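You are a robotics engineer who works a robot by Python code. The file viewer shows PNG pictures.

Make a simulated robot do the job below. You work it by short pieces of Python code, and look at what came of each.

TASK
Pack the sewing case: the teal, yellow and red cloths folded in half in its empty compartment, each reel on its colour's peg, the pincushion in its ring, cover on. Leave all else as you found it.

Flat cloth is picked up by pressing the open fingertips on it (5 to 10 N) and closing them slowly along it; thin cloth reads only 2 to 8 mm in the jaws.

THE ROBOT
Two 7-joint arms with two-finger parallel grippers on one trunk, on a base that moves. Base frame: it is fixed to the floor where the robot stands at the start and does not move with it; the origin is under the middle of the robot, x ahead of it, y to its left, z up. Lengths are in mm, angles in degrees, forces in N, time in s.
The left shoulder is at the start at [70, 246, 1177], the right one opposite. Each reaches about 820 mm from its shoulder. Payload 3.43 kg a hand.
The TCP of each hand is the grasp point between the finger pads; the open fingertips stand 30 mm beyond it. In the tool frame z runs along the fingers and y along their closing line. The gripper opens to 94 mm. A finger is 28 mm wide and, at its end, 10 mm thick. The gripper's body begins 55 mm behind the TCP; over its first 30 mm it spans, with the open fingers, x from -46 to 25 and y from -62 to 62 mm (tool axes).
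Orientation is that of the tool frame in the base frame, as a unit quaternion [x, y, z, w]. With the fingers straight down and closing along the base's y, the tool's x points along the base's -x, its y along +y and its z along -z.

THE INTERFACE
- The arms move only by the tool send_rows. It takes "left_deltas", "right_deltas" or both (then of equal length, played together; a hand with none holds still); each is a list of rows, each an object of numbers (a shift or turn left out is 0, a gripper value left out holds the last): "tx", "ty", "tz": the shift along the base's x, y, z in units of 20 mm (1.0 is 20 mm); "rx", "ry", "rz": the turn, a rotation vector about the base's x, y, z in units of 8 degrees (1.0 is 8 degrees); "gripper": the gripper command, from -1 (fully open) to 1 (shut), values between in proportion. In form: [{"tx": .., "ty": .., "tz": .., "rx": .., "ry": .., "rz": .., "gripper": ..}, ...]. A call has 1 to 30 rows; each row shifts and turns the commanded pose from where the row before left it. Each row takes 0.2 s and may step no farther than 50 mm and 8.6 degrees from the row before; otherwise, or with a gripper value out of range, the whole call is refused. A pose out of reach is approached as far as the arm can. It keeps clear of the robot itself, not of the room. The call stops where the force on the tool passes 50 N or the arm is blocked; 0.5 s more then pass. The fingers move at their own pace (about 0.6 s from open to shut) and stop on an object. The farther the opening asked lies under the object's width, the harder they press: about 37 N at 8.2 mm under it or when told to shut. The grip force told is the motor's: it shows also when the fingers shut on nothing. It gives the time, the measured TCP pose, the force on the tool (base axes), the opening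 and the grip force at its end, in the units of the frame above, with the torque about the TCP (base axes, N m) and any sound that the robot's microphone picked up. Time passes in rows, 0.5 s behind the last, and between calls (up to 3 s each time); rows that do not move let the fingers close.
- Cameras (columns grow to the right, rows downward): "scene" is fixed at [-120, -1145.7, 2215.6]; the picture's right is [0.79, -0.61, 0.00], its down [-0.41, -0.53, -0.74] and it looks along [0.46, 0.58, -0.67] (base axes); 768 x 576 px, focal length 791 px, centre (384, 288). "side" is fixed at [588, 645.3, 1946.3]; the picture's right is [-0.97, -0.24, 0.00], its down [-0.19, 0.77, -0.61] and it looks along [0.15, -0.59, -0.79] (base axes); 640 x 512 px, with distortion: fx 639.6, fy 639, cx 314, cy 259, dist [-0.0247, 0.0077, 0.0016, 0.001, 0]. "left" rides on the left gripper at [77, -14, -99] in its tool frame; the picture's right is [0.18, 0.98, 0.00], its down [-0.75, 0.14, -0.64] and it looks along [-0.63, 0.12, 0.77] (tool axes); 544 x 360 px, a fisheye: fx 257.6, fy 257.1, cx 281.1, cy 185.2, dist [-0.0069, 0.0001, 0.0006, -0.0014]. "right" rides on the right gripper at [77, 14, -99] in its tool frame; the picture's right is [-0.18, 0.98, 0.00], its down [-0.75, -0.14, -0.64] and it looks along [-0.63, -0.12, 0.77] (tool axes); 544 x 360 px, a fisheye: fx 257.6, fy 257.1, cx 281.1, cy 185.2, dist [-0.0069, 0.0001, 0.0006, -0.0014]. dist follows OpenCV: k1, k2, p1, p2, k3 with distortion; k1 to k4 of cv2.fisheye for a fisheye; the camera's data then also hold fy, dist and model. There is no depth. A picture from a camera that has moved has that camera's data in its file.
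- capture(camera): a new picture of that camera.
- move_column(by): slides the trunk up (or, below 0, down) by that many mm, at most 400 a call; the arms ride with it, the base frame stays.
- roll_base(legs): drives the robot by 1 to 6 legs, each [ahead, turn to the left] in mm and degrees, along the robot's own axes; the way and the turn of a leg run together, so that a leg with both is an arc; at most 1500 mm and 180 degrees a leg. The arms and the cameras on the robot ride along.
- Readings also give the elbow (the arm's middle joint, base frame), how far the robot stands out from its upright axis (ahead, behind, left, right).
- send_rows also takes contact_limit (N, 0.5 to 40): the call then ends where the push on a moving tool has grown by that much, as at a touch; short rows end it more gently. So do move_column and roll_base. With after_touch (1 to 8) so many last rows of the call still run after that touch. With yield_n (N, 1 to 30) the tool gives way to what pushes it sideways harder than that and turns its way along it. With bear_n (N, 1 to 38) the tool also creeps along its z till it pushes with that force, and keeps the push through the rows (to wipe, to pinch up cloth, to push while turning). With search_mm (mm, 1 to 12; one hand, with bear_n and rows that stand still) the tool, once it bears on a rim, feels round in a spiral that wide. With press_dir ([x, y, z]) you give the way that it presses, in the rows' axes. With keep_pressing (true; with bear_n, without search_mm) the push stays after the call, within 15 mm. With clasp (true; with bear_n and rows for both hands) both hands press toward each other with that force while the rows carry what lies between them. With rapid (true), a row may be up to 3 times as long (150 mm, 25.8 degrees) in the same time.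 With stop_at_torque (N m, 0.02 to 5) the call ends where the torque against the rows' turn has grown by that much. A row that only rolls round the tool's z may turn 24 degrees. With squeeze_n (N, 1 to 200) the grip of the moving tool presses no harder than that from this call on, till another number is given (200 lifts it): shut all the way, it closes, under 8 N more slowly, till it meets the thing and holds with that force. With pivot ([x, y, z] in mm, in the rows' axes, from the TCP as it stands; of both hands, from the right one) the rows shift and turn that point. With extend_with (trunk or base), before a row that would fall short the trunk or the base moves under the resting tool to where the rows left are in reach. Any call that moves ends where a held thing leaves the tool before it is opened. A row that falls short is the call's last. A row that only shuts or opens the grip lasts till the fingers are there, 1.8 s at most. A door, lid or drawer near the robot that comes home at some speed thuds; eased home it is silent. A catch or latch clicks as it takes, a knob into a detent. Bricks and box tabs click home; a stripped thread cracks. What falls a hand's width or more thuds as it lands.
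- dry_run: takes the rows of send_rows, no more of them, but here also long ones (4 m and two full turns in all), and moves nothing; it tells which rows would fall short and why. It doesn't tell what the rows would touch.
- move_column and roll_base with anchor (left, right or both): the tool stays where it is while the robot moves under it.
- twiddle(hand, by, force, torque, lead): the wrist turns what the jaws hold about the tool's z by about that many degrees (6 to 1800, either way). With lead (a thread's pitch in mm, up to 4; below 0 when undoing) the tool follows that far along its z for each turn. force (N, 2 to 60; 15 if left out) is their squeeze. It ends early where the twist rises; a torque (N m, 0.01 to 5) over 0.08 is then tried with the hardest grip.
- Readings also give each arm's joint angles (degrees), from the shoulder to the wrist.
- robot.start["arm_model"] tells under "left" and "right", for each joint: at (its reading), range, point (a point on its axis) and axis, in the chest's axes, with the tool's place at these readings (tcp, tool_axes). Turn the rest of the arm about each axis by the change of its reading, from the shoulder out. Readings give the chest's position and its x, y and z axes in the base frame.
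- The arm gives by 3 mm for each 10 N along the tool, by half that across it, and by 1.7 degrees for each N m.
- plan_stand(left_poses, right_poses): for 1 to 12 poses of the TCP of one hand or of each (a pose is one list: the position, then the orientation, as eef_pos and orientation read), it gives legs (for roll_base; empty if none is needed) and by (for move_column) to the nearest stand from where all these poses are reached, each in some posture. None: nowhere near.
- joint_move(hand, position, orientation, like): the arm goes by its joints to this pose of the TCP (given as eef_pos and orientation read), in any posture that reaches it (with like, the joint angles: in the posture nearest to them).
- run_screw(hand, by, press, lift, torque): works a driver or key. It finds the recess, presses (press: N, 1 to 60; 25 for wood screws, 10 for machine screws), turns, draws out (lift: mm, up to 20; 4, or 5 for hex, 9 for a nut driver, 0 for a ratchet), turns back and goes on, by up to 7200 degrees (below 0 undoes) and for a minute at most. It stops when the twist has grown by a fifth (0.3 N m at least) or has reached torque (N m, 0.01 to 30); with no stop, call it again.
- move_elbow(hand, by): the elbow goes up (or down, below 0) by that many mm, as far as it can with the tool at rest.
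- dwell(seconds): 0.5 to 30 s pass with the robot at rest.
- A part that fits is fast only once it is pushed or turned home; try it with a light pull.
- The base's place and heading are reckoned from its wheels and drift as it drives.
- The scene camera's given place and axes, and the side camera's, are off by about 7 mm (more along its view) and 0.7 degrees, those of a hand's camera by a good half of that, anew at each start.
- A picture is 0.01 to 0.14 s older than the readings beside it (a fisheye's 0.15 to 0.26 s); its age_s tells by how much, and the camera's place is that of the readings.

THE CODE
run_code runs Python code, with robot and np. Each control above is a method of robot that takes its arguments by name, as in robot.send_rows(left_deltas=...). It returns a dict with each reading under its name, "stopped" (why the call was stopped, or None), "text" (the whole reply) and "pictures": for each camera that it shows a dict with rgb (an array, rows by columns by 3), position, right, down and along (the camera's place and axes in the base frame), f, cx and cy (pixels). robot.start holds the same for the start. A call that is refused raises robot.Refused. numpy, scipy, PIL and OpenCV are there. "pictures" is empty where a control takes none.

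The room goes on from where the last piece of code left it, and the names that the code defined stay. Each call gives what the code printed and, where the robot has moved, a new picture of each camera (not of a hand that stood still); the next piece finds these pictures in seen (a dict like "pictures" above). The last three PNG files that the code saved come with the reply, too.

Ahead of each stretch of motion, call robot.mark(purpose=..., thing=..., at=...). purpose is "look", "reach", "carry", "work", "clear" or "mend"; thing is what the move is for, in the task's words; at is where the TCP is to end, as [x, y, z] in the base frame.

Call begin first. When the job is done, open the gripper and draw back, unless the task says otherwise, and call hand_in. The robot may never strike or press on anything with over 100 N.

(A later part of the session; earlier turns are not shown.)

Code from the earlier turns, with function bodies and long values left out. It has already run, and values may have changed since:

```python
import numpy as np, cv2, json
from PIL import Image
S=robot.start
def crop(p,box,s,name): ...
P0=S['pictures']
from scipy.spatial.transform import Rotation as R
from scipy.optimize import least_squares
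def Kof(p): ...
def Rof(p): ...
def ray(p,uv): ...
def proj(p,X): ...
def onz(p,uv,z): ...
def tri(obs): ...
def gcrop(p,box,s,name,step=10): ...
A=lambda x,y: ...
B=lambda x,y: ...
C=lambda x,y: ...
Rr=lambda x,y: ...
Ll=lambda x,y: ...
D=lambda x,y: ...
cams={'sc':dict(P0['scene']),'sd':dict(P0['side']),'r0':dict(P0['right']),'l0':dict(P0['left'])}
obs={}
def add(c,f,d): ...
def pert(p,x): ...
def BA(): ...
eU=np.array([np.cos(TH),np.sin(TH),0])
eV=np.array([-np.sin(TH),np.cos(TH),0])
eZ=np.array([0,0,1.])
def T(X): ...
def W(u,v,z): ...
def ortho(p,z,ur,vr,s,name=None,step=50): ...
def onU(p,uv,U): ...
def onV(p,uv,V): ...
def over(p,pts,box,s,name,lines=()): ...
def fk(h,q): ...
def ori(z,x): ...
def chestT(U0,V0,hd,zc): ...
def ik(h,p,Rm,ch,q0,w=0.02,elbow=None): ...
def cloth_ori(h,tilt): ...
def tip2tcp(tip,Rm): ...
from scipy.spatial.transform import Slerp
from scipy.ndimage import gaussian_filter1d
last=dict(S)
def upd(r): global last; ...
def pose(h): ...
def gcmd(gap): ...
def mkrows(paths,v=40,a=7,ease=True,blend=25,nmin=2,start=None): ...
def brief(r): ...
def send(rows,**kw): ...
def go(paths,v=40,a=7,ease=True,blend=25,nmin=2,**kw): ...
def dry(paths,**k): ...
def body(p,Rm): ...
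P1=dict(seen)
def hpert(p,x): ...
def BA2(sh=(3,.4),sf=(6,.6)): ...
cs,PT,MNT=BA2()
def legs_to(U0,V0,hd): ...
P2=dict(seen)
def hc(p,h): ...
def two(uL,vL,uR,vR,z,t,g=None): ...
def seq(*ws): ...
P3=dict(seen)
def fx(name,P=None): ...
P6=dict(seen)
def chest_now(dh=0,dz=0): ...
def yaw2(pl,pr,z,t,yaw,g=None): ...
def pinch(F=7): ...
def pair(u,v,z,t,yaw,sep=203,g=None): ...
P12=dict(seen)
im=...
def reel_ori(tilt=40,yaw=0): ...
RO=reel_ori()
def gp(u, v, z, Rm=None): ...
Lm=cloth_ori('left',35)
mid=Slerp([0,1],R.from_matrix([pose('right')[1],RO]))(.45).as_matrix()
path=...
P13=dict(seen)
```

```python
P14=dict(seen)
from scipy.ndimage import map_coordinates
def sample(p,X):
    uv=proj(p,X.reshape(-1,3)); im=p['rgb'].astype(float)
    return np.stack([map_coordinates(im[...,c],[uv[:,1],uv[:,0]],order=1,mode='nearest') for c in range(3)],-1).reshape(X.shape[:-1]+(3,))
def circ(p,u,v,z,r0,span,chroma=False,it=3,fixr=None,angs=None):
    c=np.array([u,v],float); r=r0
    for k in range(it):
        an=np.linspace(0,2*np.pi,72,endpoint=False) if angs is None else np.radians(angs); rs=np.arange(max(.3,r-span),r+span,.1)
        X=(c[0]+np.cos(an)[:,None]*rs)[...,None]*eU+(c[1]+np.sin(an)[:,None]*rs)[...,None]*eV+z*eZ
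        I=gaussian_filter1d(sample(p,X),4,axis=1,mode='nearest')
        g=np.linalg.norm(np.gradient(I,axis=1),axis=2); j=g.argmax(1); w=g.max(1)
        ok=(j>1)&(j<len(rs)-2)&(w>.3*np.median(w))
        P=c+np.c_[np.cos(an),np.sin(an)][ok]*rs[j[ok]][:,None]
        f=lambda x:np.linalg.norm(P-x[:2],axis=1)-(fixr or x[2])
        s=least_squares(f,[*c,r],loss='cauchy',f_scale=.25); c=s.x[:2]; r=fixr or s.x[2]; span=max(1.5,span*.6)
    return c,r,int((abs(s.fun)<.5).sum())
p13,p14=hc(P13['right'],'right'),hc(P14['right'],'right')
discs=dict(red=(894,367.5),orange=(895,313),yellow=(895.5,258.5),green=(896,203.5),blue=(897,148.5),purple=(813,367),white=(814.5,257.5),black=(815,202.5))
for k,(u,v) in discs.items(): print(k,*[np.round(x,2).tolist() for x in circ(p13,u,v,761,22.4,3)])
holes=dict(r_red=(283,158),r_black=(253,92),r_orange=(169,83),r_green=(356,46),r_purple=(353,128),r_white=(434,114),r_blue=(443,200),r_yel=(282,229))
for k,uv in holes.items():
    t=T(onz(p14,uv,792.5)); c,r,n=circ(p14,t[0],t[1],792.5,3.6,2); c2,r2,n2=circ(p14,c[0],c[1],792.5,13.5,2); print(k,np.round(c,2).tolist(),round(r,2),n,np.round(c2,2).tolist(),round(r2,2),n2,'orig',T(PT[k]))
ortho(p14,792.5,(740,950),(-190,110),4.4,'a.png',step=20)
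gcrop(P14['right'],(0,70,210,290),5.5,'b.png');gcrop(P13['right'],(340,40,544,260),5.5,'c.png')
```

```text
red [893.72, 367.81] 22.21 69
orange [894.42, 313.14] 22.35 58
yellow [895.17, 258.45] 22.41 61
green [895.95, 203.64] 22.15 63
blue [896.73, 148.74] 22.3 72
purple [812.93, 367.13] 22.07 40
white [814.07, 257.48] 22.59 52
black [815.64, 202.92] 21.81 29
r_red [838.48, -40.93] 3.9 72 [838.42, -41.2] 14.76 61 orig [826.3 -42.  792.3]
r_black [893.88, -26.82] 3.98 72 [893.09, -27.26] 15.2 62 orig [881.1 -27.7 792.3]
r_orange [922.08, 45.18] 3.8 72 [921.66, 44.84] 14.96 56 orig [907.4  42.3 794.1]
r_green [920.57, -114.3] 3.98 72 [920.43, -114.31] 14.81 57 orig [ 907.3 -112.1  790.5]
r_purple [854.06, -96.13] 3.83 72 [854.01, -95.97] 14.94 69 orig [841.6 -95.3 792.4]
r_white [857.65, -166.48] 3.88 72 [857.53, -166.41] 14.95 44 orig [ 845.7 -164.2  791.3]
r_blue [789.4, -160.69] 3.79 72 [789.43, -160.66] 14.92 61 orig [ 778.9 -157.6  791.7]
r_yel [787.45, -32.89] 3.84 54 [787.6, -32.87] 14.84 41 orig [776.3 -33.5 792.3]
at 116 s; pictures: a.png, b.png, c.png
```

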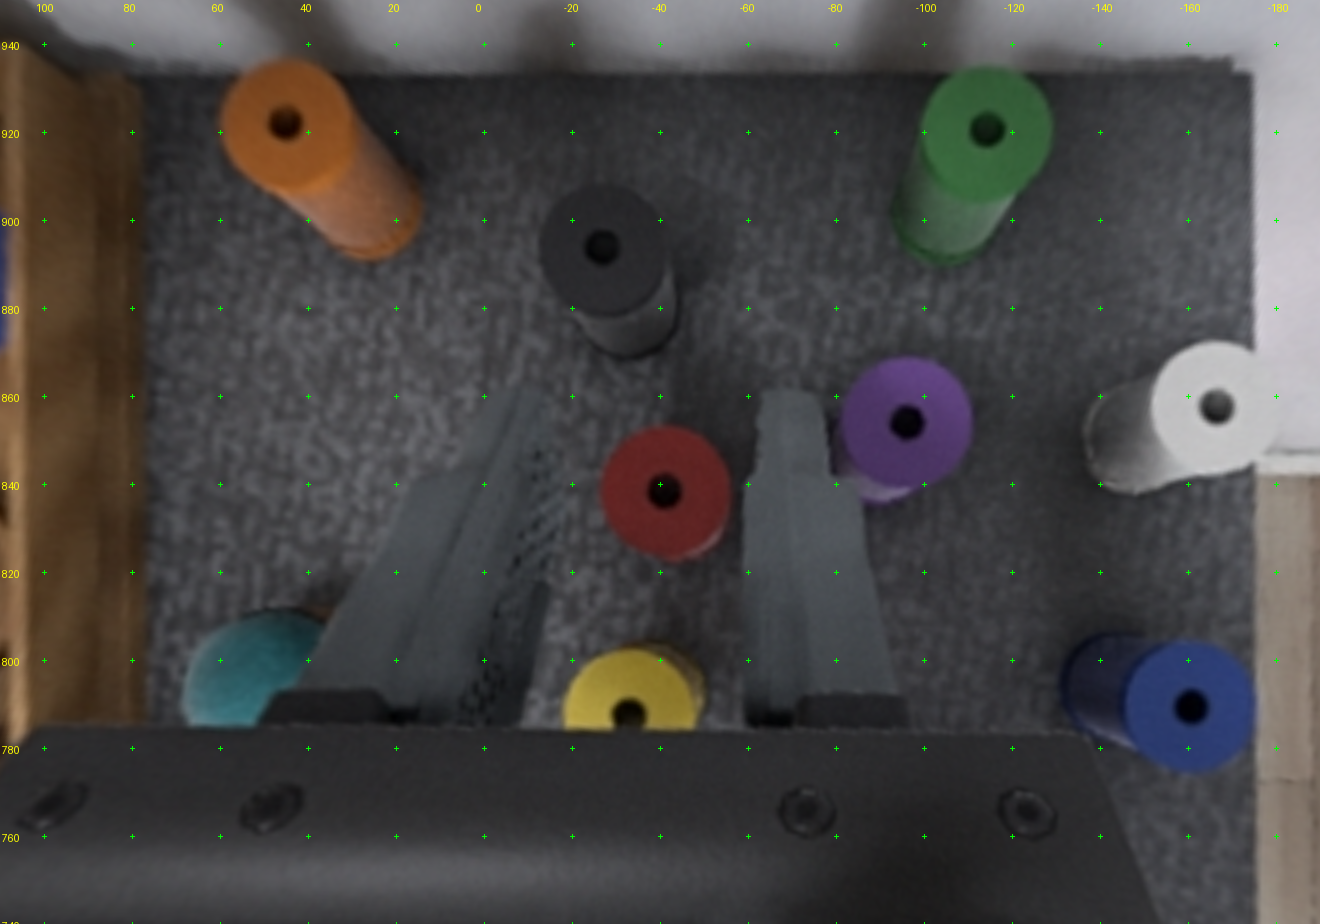

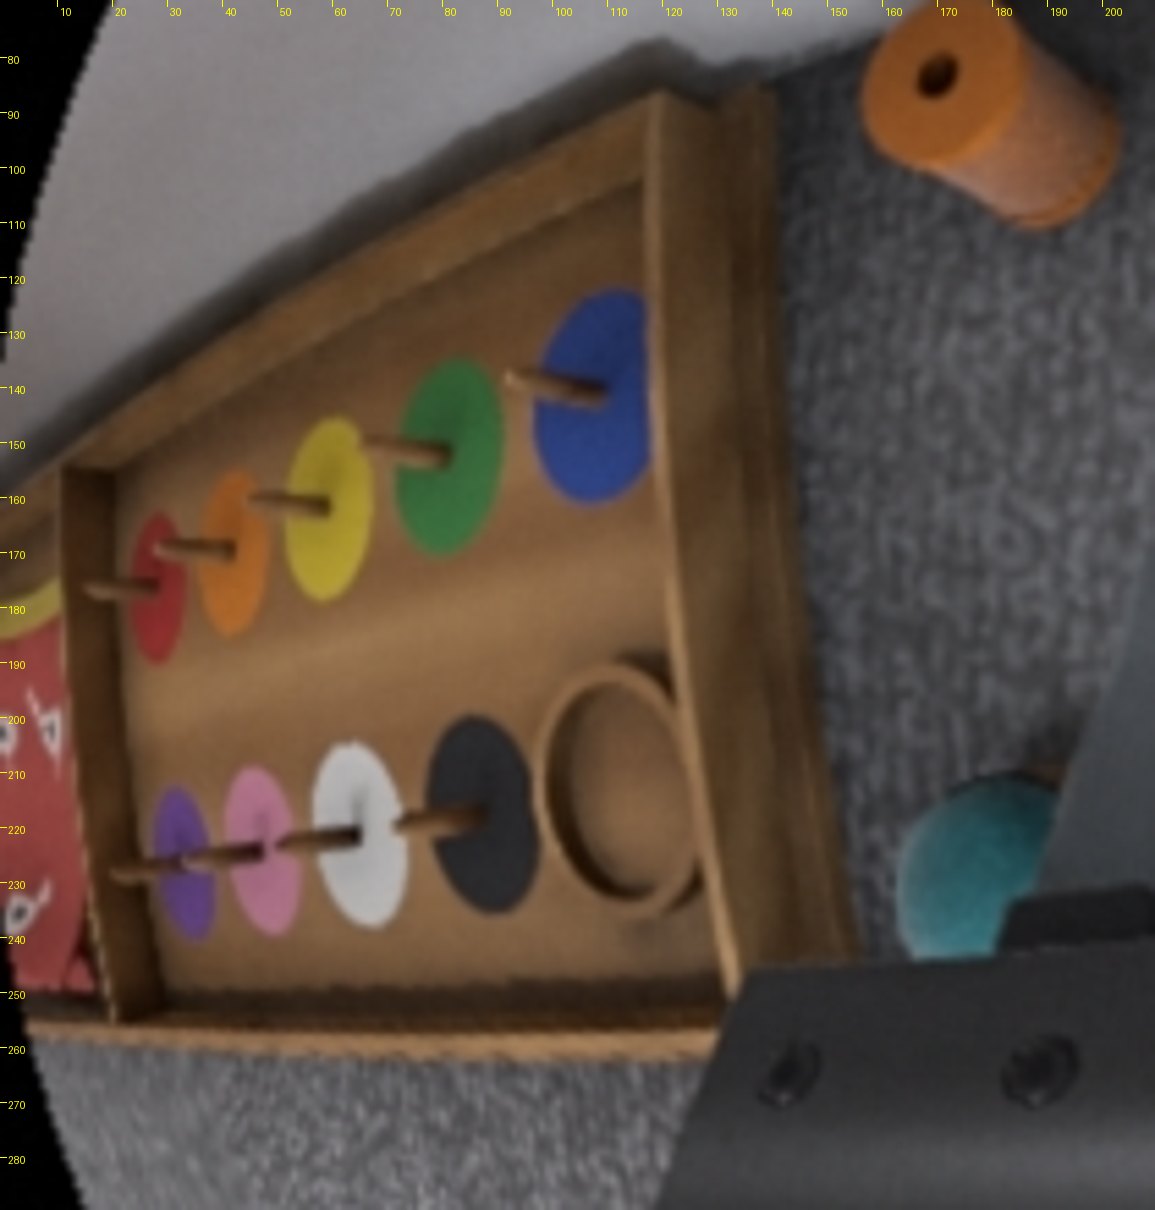

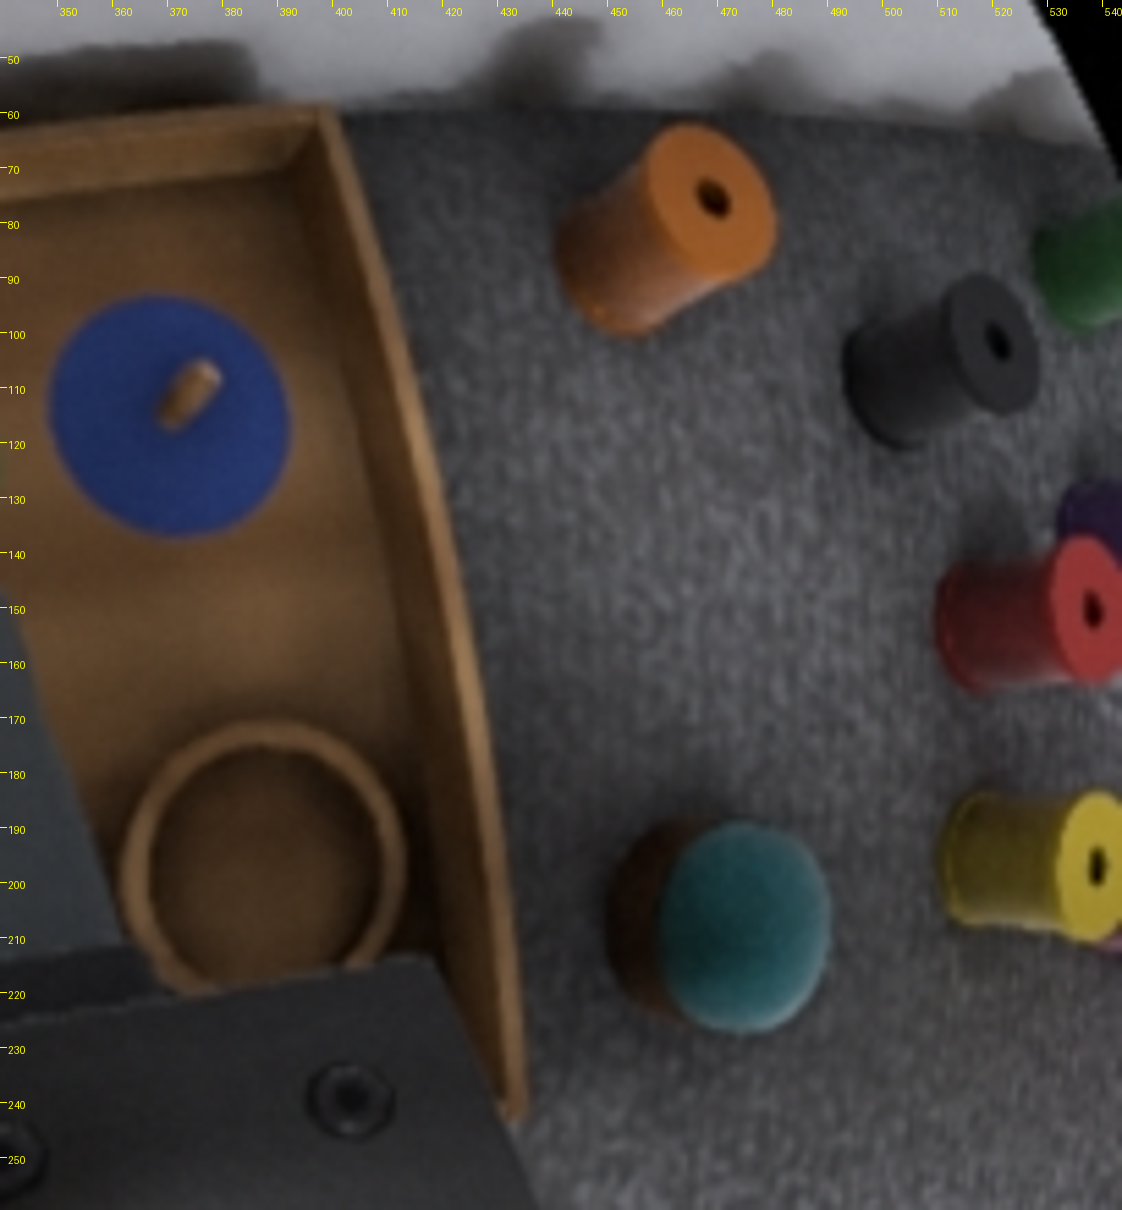

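```python
def tool_of(r,h): return np.array(r[h+'_eef_pos']),R.from_quat(r[h+'_orientation']).as_matrix()
def toolcam(h,p,r):
    t,Rm=tool_of(r,h); q=dict(p); q['position']=Rm.T@(p['position']-t)
    for k in('right','down','along'): q[k]=Rm.T@p[k]
    return q
tc=toolcam('right',P0['right'],S); print({k:np.round(tc[k],4).tolist() for k in('position','right','down','along')})
print({k:np.round(toolcam('right',P14['right'],last)[k],4).tolist() for k in('position','right','down','along')})
tiles=[];boxes={}
for nm,P,g in(('P0',P0,94),('P1',P1,60),('P6',P6,60.4),('P13',P13,36.7),('P12',P12,12.7)):
    row=[]
    for sg in(-1,1):
        uv=proj(hc(tc,'right'),[14,sg*g/2,30]); x0,y0=int(uv[0])-13,int(uv[1])-10; boxes[nm,sg]=(x0,y0)
        im=cv2.resize(P['right']['rgb'][y0:y0+27,x0:x0+27],None,fx=10,fy=10,interpolation=cv2.INTER_CUBIC).astype(float)
        im=np.clip((im-im.min())/(im.max()-im.min())*255,0,255).astype(np.uint8).copy()
        cv2.drawMarker(im,(int((uv[0]-x0+.5)*10),int((uv[1]-y0+.5)*10)),(255,0,0),0,8); row.append(im); print(nm,sg,uv)
    tiles.append(np.vstack(row))
Image.fromarray(np.hstack(tiles)).save('a.png')
```

```text
{'position': [77.1, 14.4012, -99.429], 'right': [-0.1836, 0.983, 0.0002], 'down': [-0.7543, -0.1407, -0.6414], 'along': [-0.6305, -0.1179, 0.7672]}
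{'position': [77.3536, 14.2171, -99.4931], 'right': [-0.1822, 0.9833, -0.0001], 'down': [-0.7544, -0.1398, -0.6413], 'along': [-0.6305, -0.1166, 0.7673]}
P0 -1 [196.8 147.6]
P0 1 [355.  120.5]
P1 -1 [222.7 142.2]
P1 1 [325.6 124.5]
P6 -1 [222.4 142.2]
P6 1 [325.9 124.4]
P13 -1 [241.6 138.5]
P13 1 [305.1 127.5]
P12 -1 [261.9 134.7]
P12 1 [283.9 130.9]
at 116 s; pictures: a.png
```

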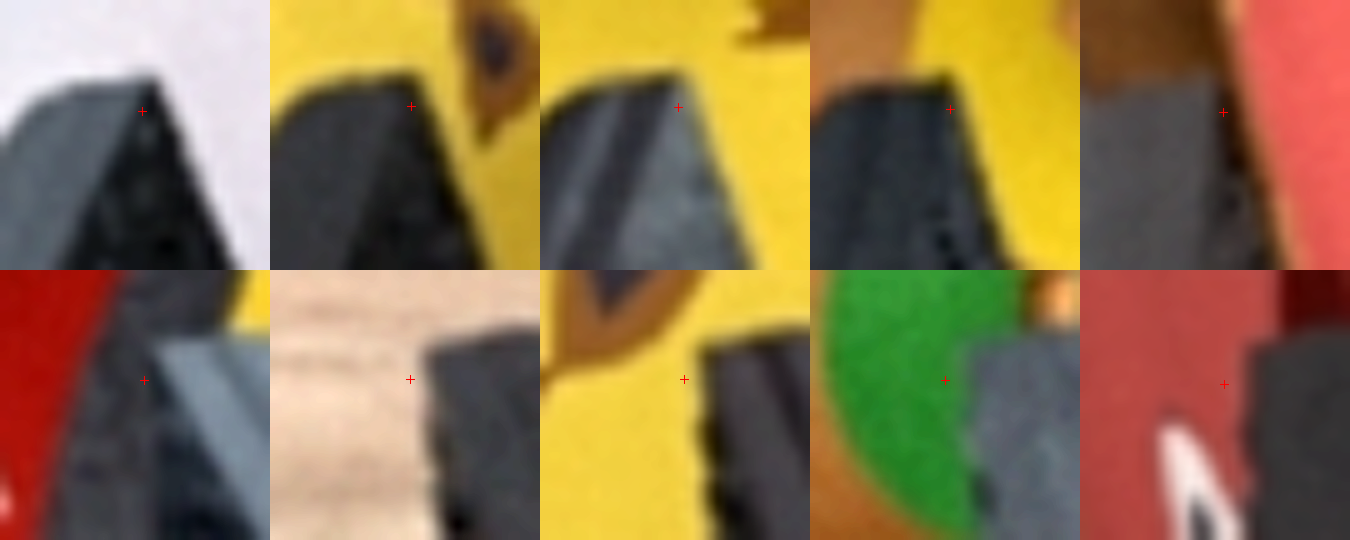

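```python
fobs=[]
for nm,g,a,b in(('P0',94,(153,75),(153,70)),('P1',60,(143,72),(154,79)),('P6',60.4,(143,72),(157,77)),('P13',36.7,(138,75),(158,77)),('P12',12.7,(132,73),(170,78))):
    for sg,t in((-1,a),(1,b)): fobs.append((sg,g,np.array(boxes[nm,sg])+np.array(t)/10-.5))
stand={c:0 for c in cams}
def addo(c,P,h,st,z,d):
    cams[c]=dict(P[h]); stand[c]=st
    for k,(u,v) in d.items(): obs.setdefault(k,{})[c]=tuple(proj(hc(P[h],h),W(u,v,z)))
addo('r2',P2,'right',1,754,dict(teal=(734.5,414),teal2=(461.5,420.5),yel1=(738.5,375),yel4=(465,381)))
addo('l2',P2,'left',1,754,dict(teal4=(741.5,666.5),teal3=(465.5,670.5)))
addo('r3',P3,'right',1,754,dict(yel1=(741,375.2),yel4=(464,381.5)))
addo('r6',P6,'right',1,754,dict(yel2=(735.5,122.5),yel3=(461,129.5),red_c1=(740,83),red_c4=(465.5,89.5)))
addo('l6',P6,'left',1,754,dict(yel1=(741.3,376),yel4=(466.3,379)))
addo('r13',P13,'right',2,761,{'d_'+k:circ(p13,u,v,761,22.4,3)[0] for k,(u,v) in discs.items() if k!='black'})
d={}
for k,uv in holes.items():
    t=T(onz(p14,uv,792.5)); d[k]=circ(p14,t[0],t[1],792.5,3.6,2)[0]
addo('r14',P14,'right',2,792.5,d)
dd={}
for k,uv in dict(red=(28,176.5),orange=(42,170),yellow=(59.5,162),green=(81,152.5),purple=(33,226.5),pink=(47,224),white=(65,221.5),black=(87.5,217.5)).items():
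    t=T(onz(p14,uv,761)); c,r_,n=circ(p14,t[0],t[1],761,22.4,4); dd['d_'+k]=c; print(k,c,round(r_,1),n)
addo('r14',P14,'right',2,761,dd)
for k,uv in dict(r_orange=(469.2,75.6),r_black=(521,101.6),r_red=(538.3,150.3),r_yel=(539.2,197)).items(): obs[k]['r13']=uv
sdn=fx('side',P14)
for k in('red','orange','yellow','green','blue','purple','pink','white','black'):
    t=T(PT[k]); c,r_,n=circ(sdn,t[0]-3,t[1],761,22,5); obs.setdefault('d_'+k,{})['sd']=tuple(proj(sdn,W(*c,761)))
def drift(p,x):
    Rm=R.from_euler('z',x[2],degrees=True).as_matrix(); c=W(800,150,0); q=dict(p)
    q['position']=Rm@(p['position']-c)+c+W(x[0],x[1],0)
    for k in('right','down','along'): q[k]=Rm@p[k]
    return q
def BA3():
    names=[k for k in obs if len(obs[k])>=2]; cn=list(cams); grp=['sc','sd','r','l']
    X0=np.array([PT[k] if k in PT else tri([(cams[c],uv) for c,uv in obs[k].items()])[0] for k in names]); n0=31; nc=n0+6*len(cn)
    def mk(x):
        o={}
        for i,c in enumerate(cn):
            g=grp.index(c if c in grp else c[0]); q=pert(hpert(cams[c],x[6*g:6*g+6]),x[n0+6*i:n0+6+6*i])
            o[c]=drift(q,x[21+3*stand[c]:24+3*stand[c]]) if stand[c] else q
        return o
    I={c:[j for j,k in enumerate(names) if c in obs[k]] for c in cn}; O={c:np.array([obs[names[j]][c] for j in I[c]]) for c in cn}
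    planes=[[j for j,k in enumerate(names) if k.startswith(pre)] for pre in(('red_c','yel1','yel2','yel3','yel4','teal'),('r_',),('d_',))]
    def res(x):
        c_=mk(x); X=x[nc:].reshape(-1,3); r=[]
        for c in cn:
            e=((proj(c_[c],X[I[c]])-O[c])/0.3).ravel(); r+=list(np.sign(e)*np.sqrt(2*(np.sqrt(1+e*e)-1)))
        for g,c in enumerate(grp):
            s=(6,.6) if c in('sc','sd') else (3,.4)
            r+=list(x[6*g:6*g+3]/s[0])+list(x[6*g+3:6*g+6]/s[1])
        for i,c in enumerate(cn): r+=list(x[n0+6*i:n0+3+6*i]/.5)+list(x[n0+3+6*i:n0+6+6*i]/.08)
        for idx in planes: r+=list((X[idx,2]-X[idx,2].mean())/.3)
        q=hpert(tc,x[12:18]); r+=list(((proj(q,[[14,sg*(g/2+x[30]),30] for sg,g,_ in fobs])-np.array([f[2] for f in fobs]))/.4).ravel())
        return np.array(r)
    x0=np.r_[MNT.ravel(),np.zeros(nc-24),X0.ravel()]
    s=least_squares(res,x0,max_nfev=25); x=s.x
    print(np.round(x[:24].reshape(4,6),2).tolist(),'drift',np.round(x[24:31],2).tolist(),s.cost,'finger res',np.round(s.fun[-20:]*.4,1))
    print({c:np.round(x[n0+6*i:n0+6+6*i],2).tolist() for i,c in enumerate(cn)})
    return mk(x),dict(zip(names,x[nc:].reshape(-1,3))),x[:24].reshape(4,6),x[24:30].reshape(2,3)
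MNT0=MNT.copy()
cs3,PT3,MNT3,DR=BA3()
for k,X in PT3.items():
    if k.startswith(('r_','d_','yel','case','cov','shelf','strip')): print(k,T(X),{c:np.round(proj(cs3[c],X)-uv,1).tolist() for c,uv in obs[k].items()})
```

```text
red [894.6 368.3] 22.1 54
orange [895.6 314.6] 22.2 58
yellow [896.3 260.3] 22.5 66
green [897.1 206.1] 21.8 65
purple [814.1 369. ] 22.4 58
pink [814.9 314.4] 22.5 59
white [815.7 260. ] 22.5 67
black [816.3 205.6] 22.0 60
[[-3.15, -0.22, 1.39, 0.4, 0.23, 0.12], [-6.88, 2.47, -3.09, -0.06, 0.73, -0.02], [1.72, -1.7, -5.34, -0.25, -0.03, 0.21], [3.47, 0.6, -7.94, -0.28, 0.52, -0.08]] drift [-6.15, 1.89, 0.11, -8.95, -0.74, -0.08, 1.07] 139.11809460544234 finger res [-0.3  0.1 -0.   0.6  0.1  0.   0.1 -0.5 -0.2  0.1  0.2 -0.4  0.   0.1 -0.3 -0.4  0.4  0.6 -0.2 -0.2]
{'sc': [-0.01, 0.02, -0.01, 0.0, -0.01, -0.0], 'sd': [0.04, 0.04, 0.01, -0.0, 0.01, -0.01], 'r0': [0.19, 0.45, 0.28, 0.11, -0.08, 0.12], 'l0': [-0.37, 0.03, 0.37, -0.03, 0.02, -0.12], 'r1': [-0.25, -0.49, 0.29, -0.02, 0.05, -0.16], 'l1': [0.41, -0.05, 0.34, -0.03, -0.07, 0.25], 'r2': [0.12, -0.23, 0.32, -0.03, -0.02, 0.02], 'l2': [-0.39, -0.33, -0.17, -0.03, 0.05, -0.02], 'r3': [0.01, -0.22, -0.46, -0.02, -0.0, 0.04], 'r6': [0.3, 0.58, -0.01, 0.06, -0.03, 0.01], 'l6': [-0.04, 0.21, -0.37, 0.02, -0.01, -0.1], 'r13': [0.18, -0.12, -0.35, 0.01, -0.04, 0.02], 'r14': [-0.18, 0.12, -0.25, 0.05, -0.03, 0.01]}
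yel1 [732.5 376.7 760.1] {'sc': [0.0, -0.2], 'sd': [-0.9, 0.4], 'r0': [-0.1, 0.1], 'l0': [-0.3, -0.2], 'r1': [0.2, 0.1], 'l1': [-0.1, -0.0], 'r2': [-0.3, 0.1], 'r3': [0.1, 0.0], 'l6': [-0.3, 0.2]}
yel2 [729.1 124.9 760.1] {'sc': [0.7, 0.5], 'sd': [0.3, -0.3], 'l0': [0.7, 0.2], 'r1': [0.3, -0.0], 'r6': [0.0, 0.1]}
yel3 [456.9 131.1 760. ] {'sc': [-0.1, 0.4], 'sd': [-0.0, -0.2], 'r0': [0.0, -0.1], 'l0': [0.2, -0.1], 'r1': [0.0, -0.2], 'l1': [0.3, 0.1], 'r6': [0.0, 0.2]}
r_white [ 844.8 -164.2  799. ] {'sc': [0.0, -0.1], 'sd': [0.1, -0.1], 'r0': [0.3, -0.0], 'l0': [-0.5, -0.1], 'r14': [-0.0, -0.0]}
r_blue [ 778.1 -158.3  799.2] {'sc': [0.1, 0.2], 'sd': [0.3, -0.2], 'r0': [0.2, 0.0], 'l0': [-0.7, -0.7], 'r14': [-0.3, -0.0]}
r_pink [760.1 -86.9 799. ] {'sc': [0.1, -0.1], 'sd': [0.1, -0.2], 'r0': [0.2, 0.1], 'l0': [0.0, -0.4]}
r_yel [775.9 -33.6 799.2] {'sc': [-0.1, 0.1], 'sd': [-0.0, -0.0], 'r0': [0.1, 0.1], 'l0': [-0.1, 0.0], 'r14': [0.1, 0.0], 'r13': [-0.3, -0.1]}
r_red [825.9 -41.6 799.2] {'sc': [-0.1, -0.2], 'sd': [-0.1, 0.3], 'r0': [0.1, -0.1], 'l0': [0.1, 0.3], 'r14': [0.3, 0.0], 'r13': [-0.1, -0.1]}
r_purple [841.2 -95.4 799.1] {'sc': [0.0, 0.3], 'sd': [-0.0, 0.2], 'r0': [0.2, 0.4], 'l0': [-0.3, 0.1], 'r14': [-0.0, 0.0]}
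r_black [880.3 -27.5 799.1] {'sc': [0.0, -0.1], 'sd': [0.2, 0.4], 'r14': [0.0, -0.0], 'r13': [0.1, -0.0]}
casecorner [759.3 113.8 787.8] {'sc': [0.1, -0.2], 'sd': [0.0, 0.3], 'r1': [-0.1, -0.2]}
yel4 [460.6 381.8 760.2] {'r0': [0.1, 0.1], 'l0': [-0.1, -0.1], 'sd': [0.1, 0.4], 'r1': [-0.0, 0.4], 'l1': [-0.3, 0.7], 'r2': [0.0, -0.1], 'r3': [-0.1, -0.1], 'l6': [0.1, -1.4]}
r_green [ 906.2 -113.1  799.1] {'r0': [0.0, 0.2], 'l0': [-0.7, 0.1], 'sc': [0.1, 0.1], 'r14': [-0.0, 0.1]}
r_orange [908.2  43.5 798.9] {'r0': [0.3, 0.0], 'sc': [0.2, 0.1], 'r14': [-0.2, -0.1], 'r13': [0.2, 0.1]}
shelf_fl_top [ 739.5  672.4 1137.9] {'r0': [-0.0, -0.5], 'sd': [-0.1, -0.1], 'sc': [-0.1, -0.0]}
cov_fl_top [ 757.6  515.8 1226. ] {'r0': [-0.2, 0.1], 'sd': [0.1, 0.1], 'sc': [0.1, -0.2]}
cov_fl_bot [ 757.3  515.9 1140.7] {'r0': [-0.2, -0.1], 'sd': [-0.0, -0.0], 'sc': [-0.1, -0.1]}
yellow [885.4 258.  768.4] {'l0': [0.1, -0.1], 'sd': [0.1, -0.1], 'r1': [0.0, -0.0], 'l1': [0.2, -0.1]}
cov_fr_top [ 763.3  -74.8 1226. ] {'l0': [-0.3, 0.4], 'sd': [-0.0, 0.2], 'sc': [-0.1, 0.1]}
cov_fr_bot [ 763.9  -74.9 1141.3] {'l0': [-0.1, -0.1], 'sd': [-1.0, -0.2], 'sc': [-0.4, 0.1]}
cov_br_top [ 948.1  -74.1 1226.4] {'l0': [-0.0, 0.2], 'sc': [-0.1, 0.1]}
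shelf_fr_top [ 742.3 -168.  1137.5] {'l0': [0.1, -1.4], 'sd': [-0.1, -0.2], 'sc': [0.0, -0.1]}
strip_l [ 760.8  260.2 1232.3] {'sd': [0.0, 0.0], 'sc': [0.0, -0.0]}
strip_r [ 760.8  180.2 1232.2] {'sd': [0.1, 0.1], 'sc': [0.1, -0.1]}
d_red [881.8 366.1 766.7] {'r13': [0.0, 0.0], 'r14': [-0.2, -0.0], 'sd': [-0.0, -0.0]}
d_orange [882.6 311.9 766.8] {'r13': [0.0, -0.0], 'r14': [-0.1, 0.0], 'sd': [-0.0, 0.0]}
d_yellow [883.3 257.9 766.7] {'r13': [0.0, 0.0], 'r14': [-0.1, 0.0], 'sd': [-0.0, -0.1]}
d_green [884.1 203.7 766.8] {'r13': [0.0, -0.0], 'r14': [-0.1, -0.0], 'sd': [0.1, 0.1]}
d_blue [884.9 149.6 766.8] {'r13': [-0.0, -0.0], 'sd': [0.1, -0.0]}
d_purple [801.8 365.3 766.8] {'r13': [0.0, 0.1], 'r14': [0.1, -0.1], 'sd': [-0.1, -0.0]}
d_white [803.3 256.9 766.8] {'r13': [-0.1, -0.1], 'r14': [0.1, 0.1], 'sd': [0.0, -0.0]}
d_pink [802.5 311.2 766.8] {'r14': [0.0, -0.0], 'sd': [-0.0, 0.0]}
d_black [804.  203.  766.8] {'r14': [0.0, -0.0], 'sd': [0.0, 0.1]}
at 116 s; pictures: none, as the robot has not moved
```

```python
MNT=MNT3; cs=cs3; PT=PT3
ZT,ZF=799.,766.8
def toldT(X): 
    x=DR[1]; c=W(800,150,0); return T(R.from_euler('z',-x[2],degrees=True).apply(X-c-W(x[0],x[1],0))+c)
REEL={k[2:]:toldT(X)[:2] for k,X in PT.items() if k.startswith('r_')}; REEL['yellow']=REEL.pop('yel')
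PEG={k[2:]:toldT(X)[:2] for k,X in PT.items() if k.startswith('d_')}
print(REEL); print(PEG)
def hole(p,u,v,z):
    c,r,n=circ(p,u,v,z,3.8,3.2); c2,r2,n2=circ(p,c[0],c[1],z,14.5,2); return c,r,n,c2,r2,n2
print(hole(hc(P14['right'],'right'),*REEL['red'],ZT))
u,v=REEL['red']
robot.mark(purpose='reach',thing='red reel',at=gp(u,v,ZT).tolist())
rows=mkrows({'right':[(gp(u,v,822),RO),(gp(u,v,ZT),RO)]},v=16,blend=8)
send(rows)
```

```text
{'white': array([ 854.2, -163.4]), 'blue': array([ 787.5, -157.6]), 'pink': array([769.4, -86.2]), 'red': array([835.1, -40.8]), 'purple': array([850.5, -94.6]), 'black': array([889.5, -26.7]), 'green': array([ 915.5, -112.2]), 'orange': array([917.3,  44.4]), 'yellow': array([785.1, -32.9])}
{'red': array([890.4, 366.9]), 'orange': array([891.3, 312.8]), 'yellow': array([892.1, 258.7]), 'green': array([893. , 204.6]), 'blue': array([893.8, 150.5]), 'purple': array([810.5, 366.1]), 'white': array([812.1, 257.6]), 'pink': array([811.2, 312. ]), 'black': array([812.9, 203.7])}
(array([835.4, -40.8]), np.float64(3.824457274272131), 72, array([835.3, -41.1]), np.float64(14.530406887350527), 57)
t 117.1 stopped: None
  left tcp [593.  664.7 904.8] tip [610.2 664.7 880.2] F [0.3 1.1 1.4] M [-0.14, 0.08, -0.15] gap 13.3 0.1 q [101, 78, 82, 129, -88, -76, -24] el [ 205.  852. 1053.]
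  right tcp [826.8 -41.5 809.3] tip [846.1 -41.4 786.4] F [ 0.3 -0.6 -0.3] M [0.04, -0.0, 0.04] gap 36.7 0.1 q [132, 78, 29, 101, -106, -44, -118] el [ 419. -176. 1071.]
  base [260.7, 234.5, -7.6] chest z 1039.3 ["right joints allow a turn about the tool's z of: [290.0, -130.0]"]
at 117 s; pictures: scene, right, side
```

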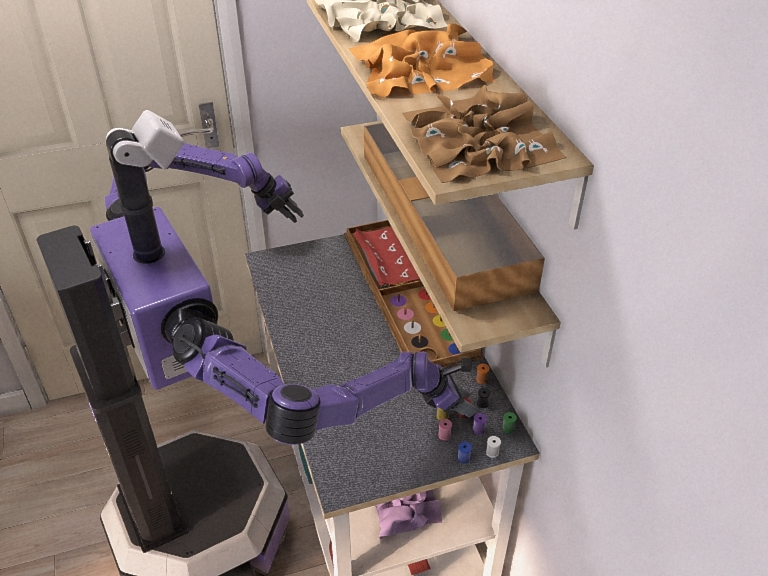

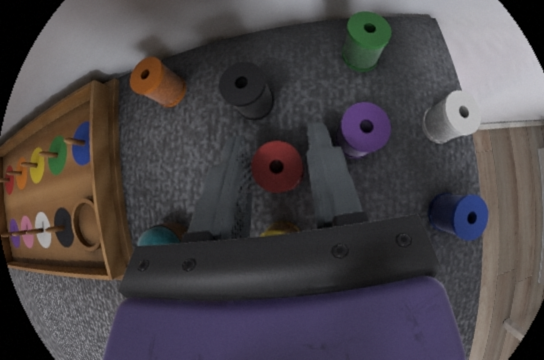

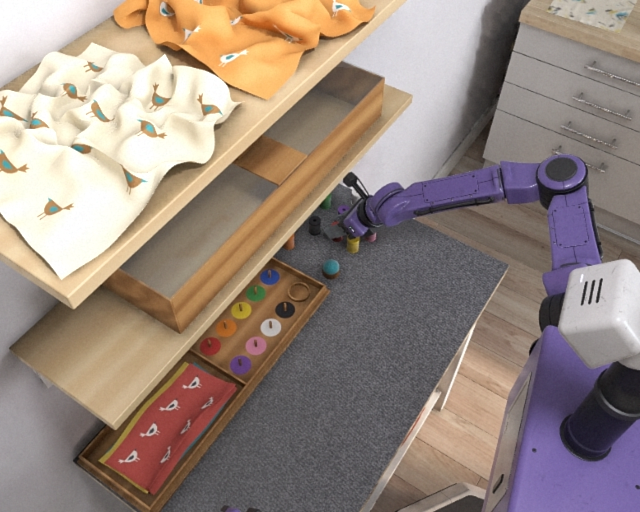

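```python
def gpt(): 
    p,Rm=pose('right'); return T(p+13*Rm[:,2])
def short(r):
    p,Rm=pose('right'); print('t',r['time_s'],r['stopped'],'gp',np.round(gpt(),2).tolist(),'rot',np.round(np.degrees(T(R.from_matrix(Rm@RO.T).as_rotvec())),2).tolist(),'F',T(r['right_contact_force']),'gap',r['right_finger_gap'],r['right_finger_force'],'el',T(r['right_elbow']).round(),'q',np.round(r['right_joint angles']).astype(int).tolist())
_brief=brief; brief=short
send({'right_deltas':[{'gripper':1.0}]})
u,v=REEL['red']; pu,pv=PEG['red']
robot.mark(purpose='carry',thing='red reel',at=gp(pu,pv,ZF+40).tolist())
r=go({'right':[(gp(u,v,860),RO),(gp(pu-10,pv-40,860),RO),(gp(pu,pv,843),RO)]},v=40,blend=16)
```

```text
t 117.6 None gp [835.18, -41.59, 798.96] rot [0.1, -0.13, 0.23] F [ 0.6 -0.7 -0.3] gap 27.8 37.0 el [ 419. -176. 1071.] q [132, 78, 29, 101, -106, -44, -118]
t 121.0 None gp [890.8, 367.13, 842.55] rot [-0.28, -0.09, 0.21] F [ 0.4 -0.9 -0.6] gap 27.7 36.8 el [ 566.  119. 1112.] q [108, 10, 52, 66, -84, -60, -84]
at 121 s; pictures: scene, right, side
```

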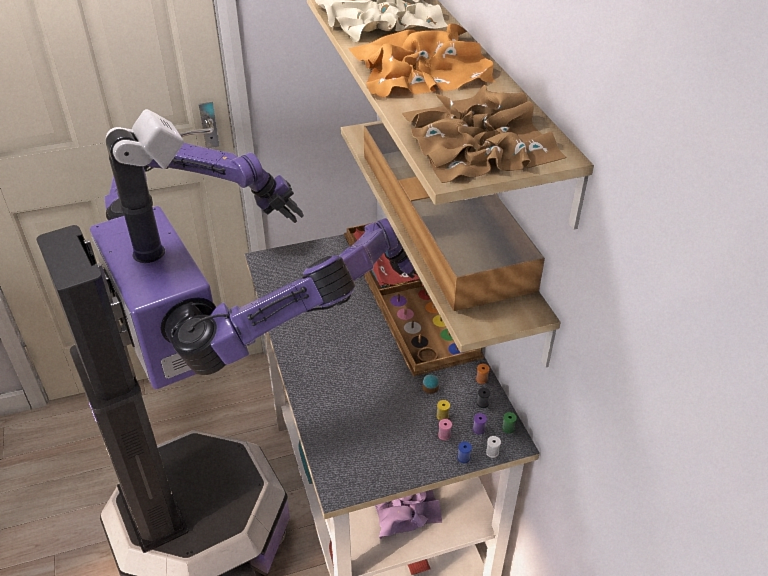

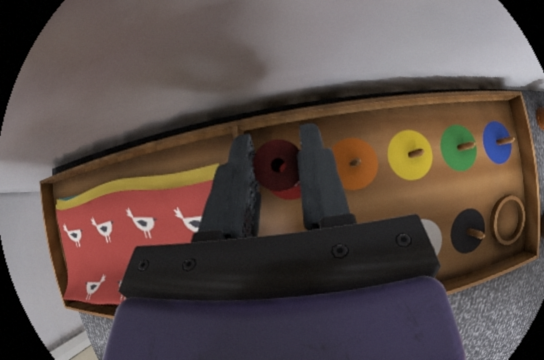

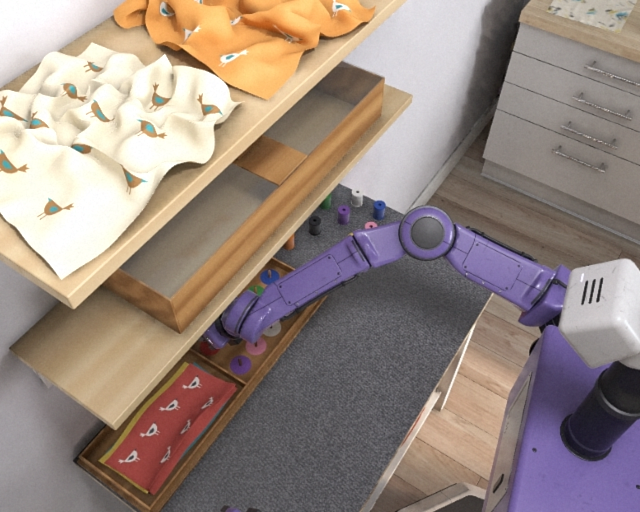

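```python
PEG0={k:v.copy() for k,v in PEG.items()}
def fitcase(p,keys,verbose=True):
    A_=[];B_=[];Wt=[]
    for k in keys:
        c,r,n=circ(p,*PEG[k],ZF,21.9,3,fixr=None)
        if verbose: print('  ',k,np.round(c-PEG[k],2).tolist(),round(r,2),n)
        if n>=40 and abs(r-21.9)<.7: A_.append(PEG[k]);B_.append(c)
    return np.array(A_),np.array(B_)
def inhand(p):
    g=gpt(); c,r,n,c2,r2,n2=hole(p,g[0],g[1],g[2]); print('  reel',np.round(c-g[:2],2).tolist(),round(r,2),n,np.round(c2-g[:2],2).tolist(),round(r2,2),n2); return c,c2
def ring3(c,z,r): return [W(c[0]+r*np.cos(a),c[1]+r*np.sin(a),z) for a in np.linspace(0,2*np.pi,37)]
def showreel(p,c,peg,name='a.png'):
    q=dict(p); q['rgb']=(255*(p['rgb']/255.)**.6).astype(np.uint8); g=gpt()
    over(q,[W(*peg,ZF)],(230,115,390,225),8,name,lines=[ring3(c,g[2]-40,14.5),ring3(peg,ZF,21.9)])
p=hc(seen['right'],'right'); fitcase(p,['orange','yellow','green','blue','black']); c,c2=inhand(p); showreel(p,c,PEG['red'])
for uv,k in (((474.5,145.5),'green'),((512,141),'blue')):
    o,d=ray(p,uv); print(k,T(onV(p,uv,PEG[k][1])))
```

```text
orange [-0.91, -0.05] 22.16 52
   yellow [-0.83, -0.23] 22.25 72
   green [-0.81, -0.35] 21.93 70
   blue [-0.75, -0.64] 22.01 68
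   black [-1.24, -1.03] 22.01 68
  reel [0.63, -0.06] 4.04 67 [0.74, 0.12] 14.44 58
green [890.5 204.6 793.6]
blue [890.9 150.5 791. ]
at 121 s; pictures: a.png
```

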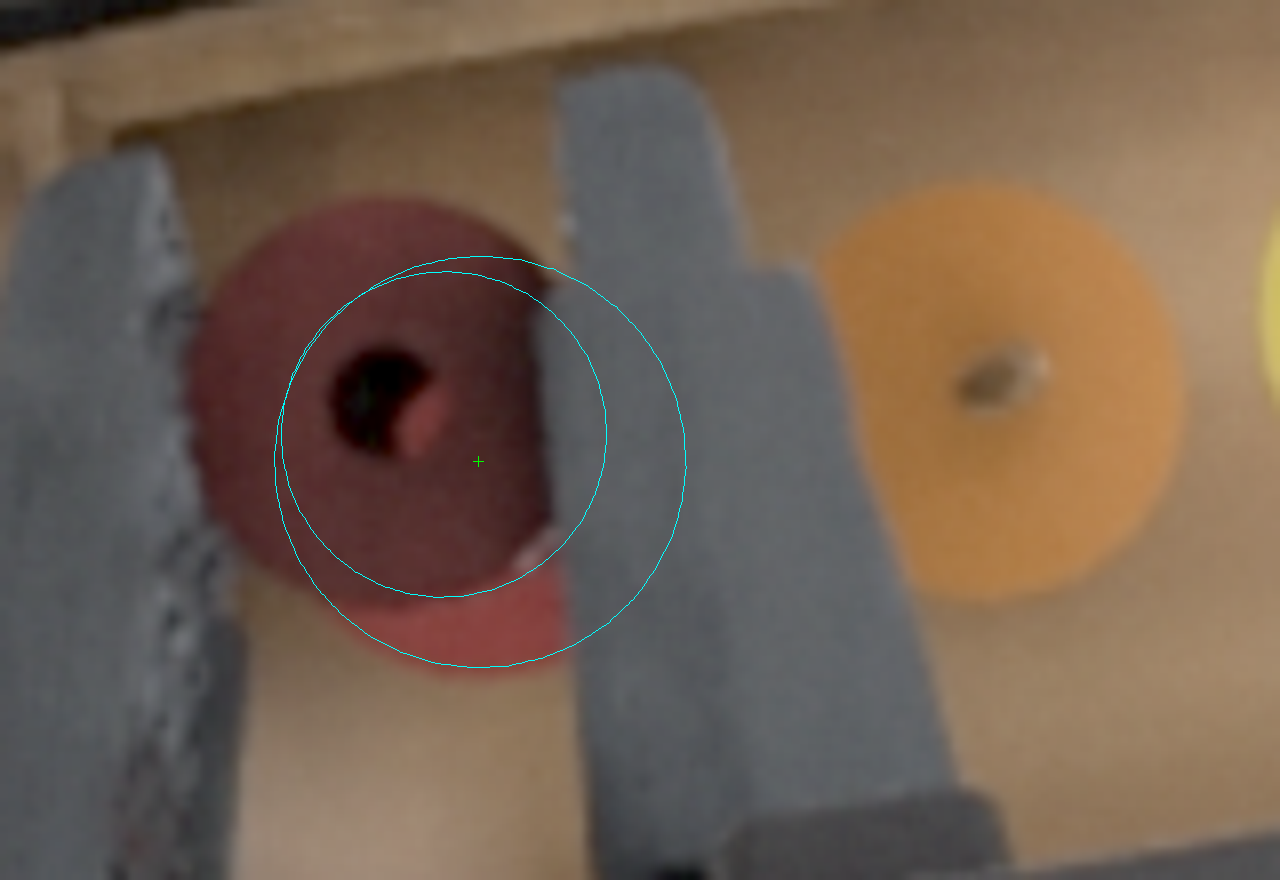

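```python
tgt=PEG['red']+[-0.9,0.0]-[0.65,0.0]
r=go({'right':[(gp(*tgt,839),RO),(gp(*tgt,806.3),RO)]},v=5,blend=0,contact_limit=4)
```

```text
t 123.2 None gp [889.5, 366.44, 806.78] rot [0.17, -0.26, -0.25] F [ 0.4 -0.7 -0.7] gap 27.7 37.1 el [ 568.  125. 1097.] q [105, 8, 49, 66, -88, -57, -81]
at 123 s; pictures: scene, right, side
```

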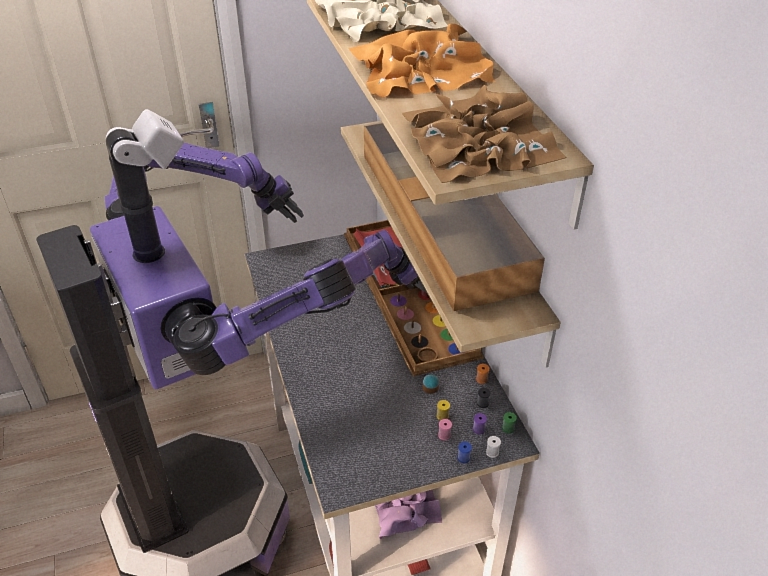

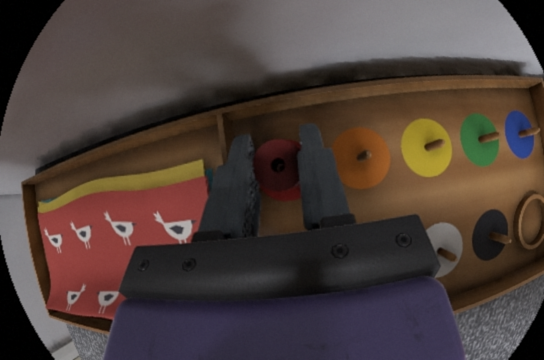

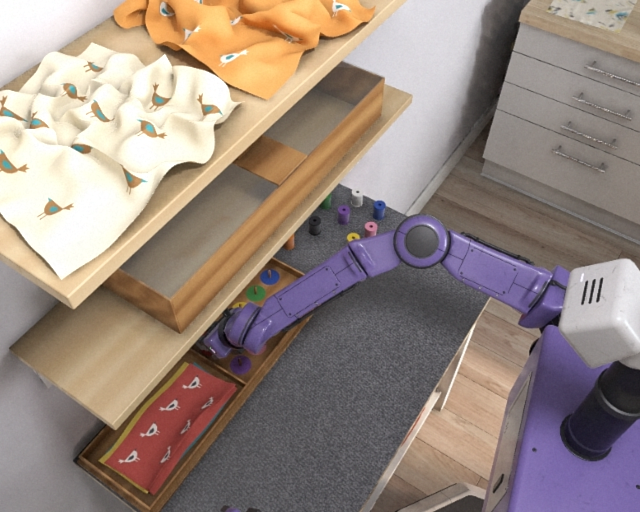

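```python
placed=['red']
def release(name):
    robot.mark(purpose='clear',thing=name+' reel',at=gp(*gpt()[:2],842).tolist())
    send({'right_deltas':[{'gripper':gcmd(37)}]})
def fetch(name):
    g=gpt(); u,v=REEL[name]; pu,pv=PEG[name]
    robot.mark(purpose='reach',thing=name+' reel',at=gp(u,v,ZT).tolist())
    go({'right':[(gp(g[0],g[1],845),RO),(gp(u,v,842),RO),(gp(u,v,826),RO)]},v=40,blend=12)
    go({'right':[(gp(u,v,ZT),RO)]},v=14)
    r=send({'right_deltas':[{'gripper':1.0}]})
    assert 25<r['right_finger_gap']<31 and not r['stopped']
    robot.mark(purpose='carry',thing=name+' reel',at=gp(pu,pv,ZF+40).tolist())
    go({'right':[(gp(u,v,862),RO),(gp(pu-1.2,pv,860),RO),(gp(pu-1.2,pv,842),RO)]},v=40,blend=12)
def measure(name):
    p=hc(robot.capture(camera='right')['pictures']['right'],'right')
    keys=[k for k in PEG if k not in placed and k!=name and abs(PEG[k][1]-PEG[name][1])<170]
    A_,B_=fitcase(p,keys); c,c2=inhand(p); showreel(p,(c+c2)/2,PEG[name]); return A_,B_,c,c2
release('red'); fetch('orange'); M=measure('orange')
```

```text
t 123.8 None gp [889.73, 366.45, 806.61] rot [0.23, 0.22, -0.32] F [ 0.5 -0.4 -0.8] gap 36.7 0.0 el [ 568.  125. 1097.] q [105, 8, 49, 65, -87, -57, -82]
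t 126.5 None gp [916.03, 44.51, 825.76] rot [0.1, -0.13, 0.23] F [ 0.5 -0.6 -0.4] gap 36.7 0.1 el [ 506.  -97. 1105.] q [117, 54, 41, 84, -94, -42, -114]
t 127.8 None gp [917.28, 44.14, 799.24] rot [-0.4, 0.0, 0.17] F [ 0.1 -0.7 -0.5] gap 36.7 0.1 el [ 514.  -89. 1098.] q [114, 52, 40, 82, -98, -39, -112]
t 128.3 None gp [917.41, 44.08, 798.94] rot [-0.4, 0.0, 0.17] F [ 0.1 -0.7 -0.3] gap 26.7 37.0 el [ 514.  -89. 1098.] q [114, 52, 40, 82, -97, -39, -112]
t 131.1 None gp [890.31, 313.72, 842.17] rot [0.05, -0.18, -0.29] F [ 0.5 -0.8 -0.3] gap 26.7 36.9 el [ 563.   76. 1130.] q [112, 17, 47, 76, -88, -56, -83]
   yellow [-1.41, -0.57] 22.13 58
   green [-1.4, -0.34] 21.91 72
   blue [-1.36, -0.31] 21.96 70
   purple [0.48, 0.64] 20.43 34
   white [-0.55, -1.16] 22.56 36
   pink [1.81, -1.24] 22.63 28
   black [-1.73, -0.03] 22.59 43
  reel [0.19, -0.01] 4.05 70 [0.24, 0.03] 14.42 49
at 131 s; pictures: scene, right, side, a.png
```

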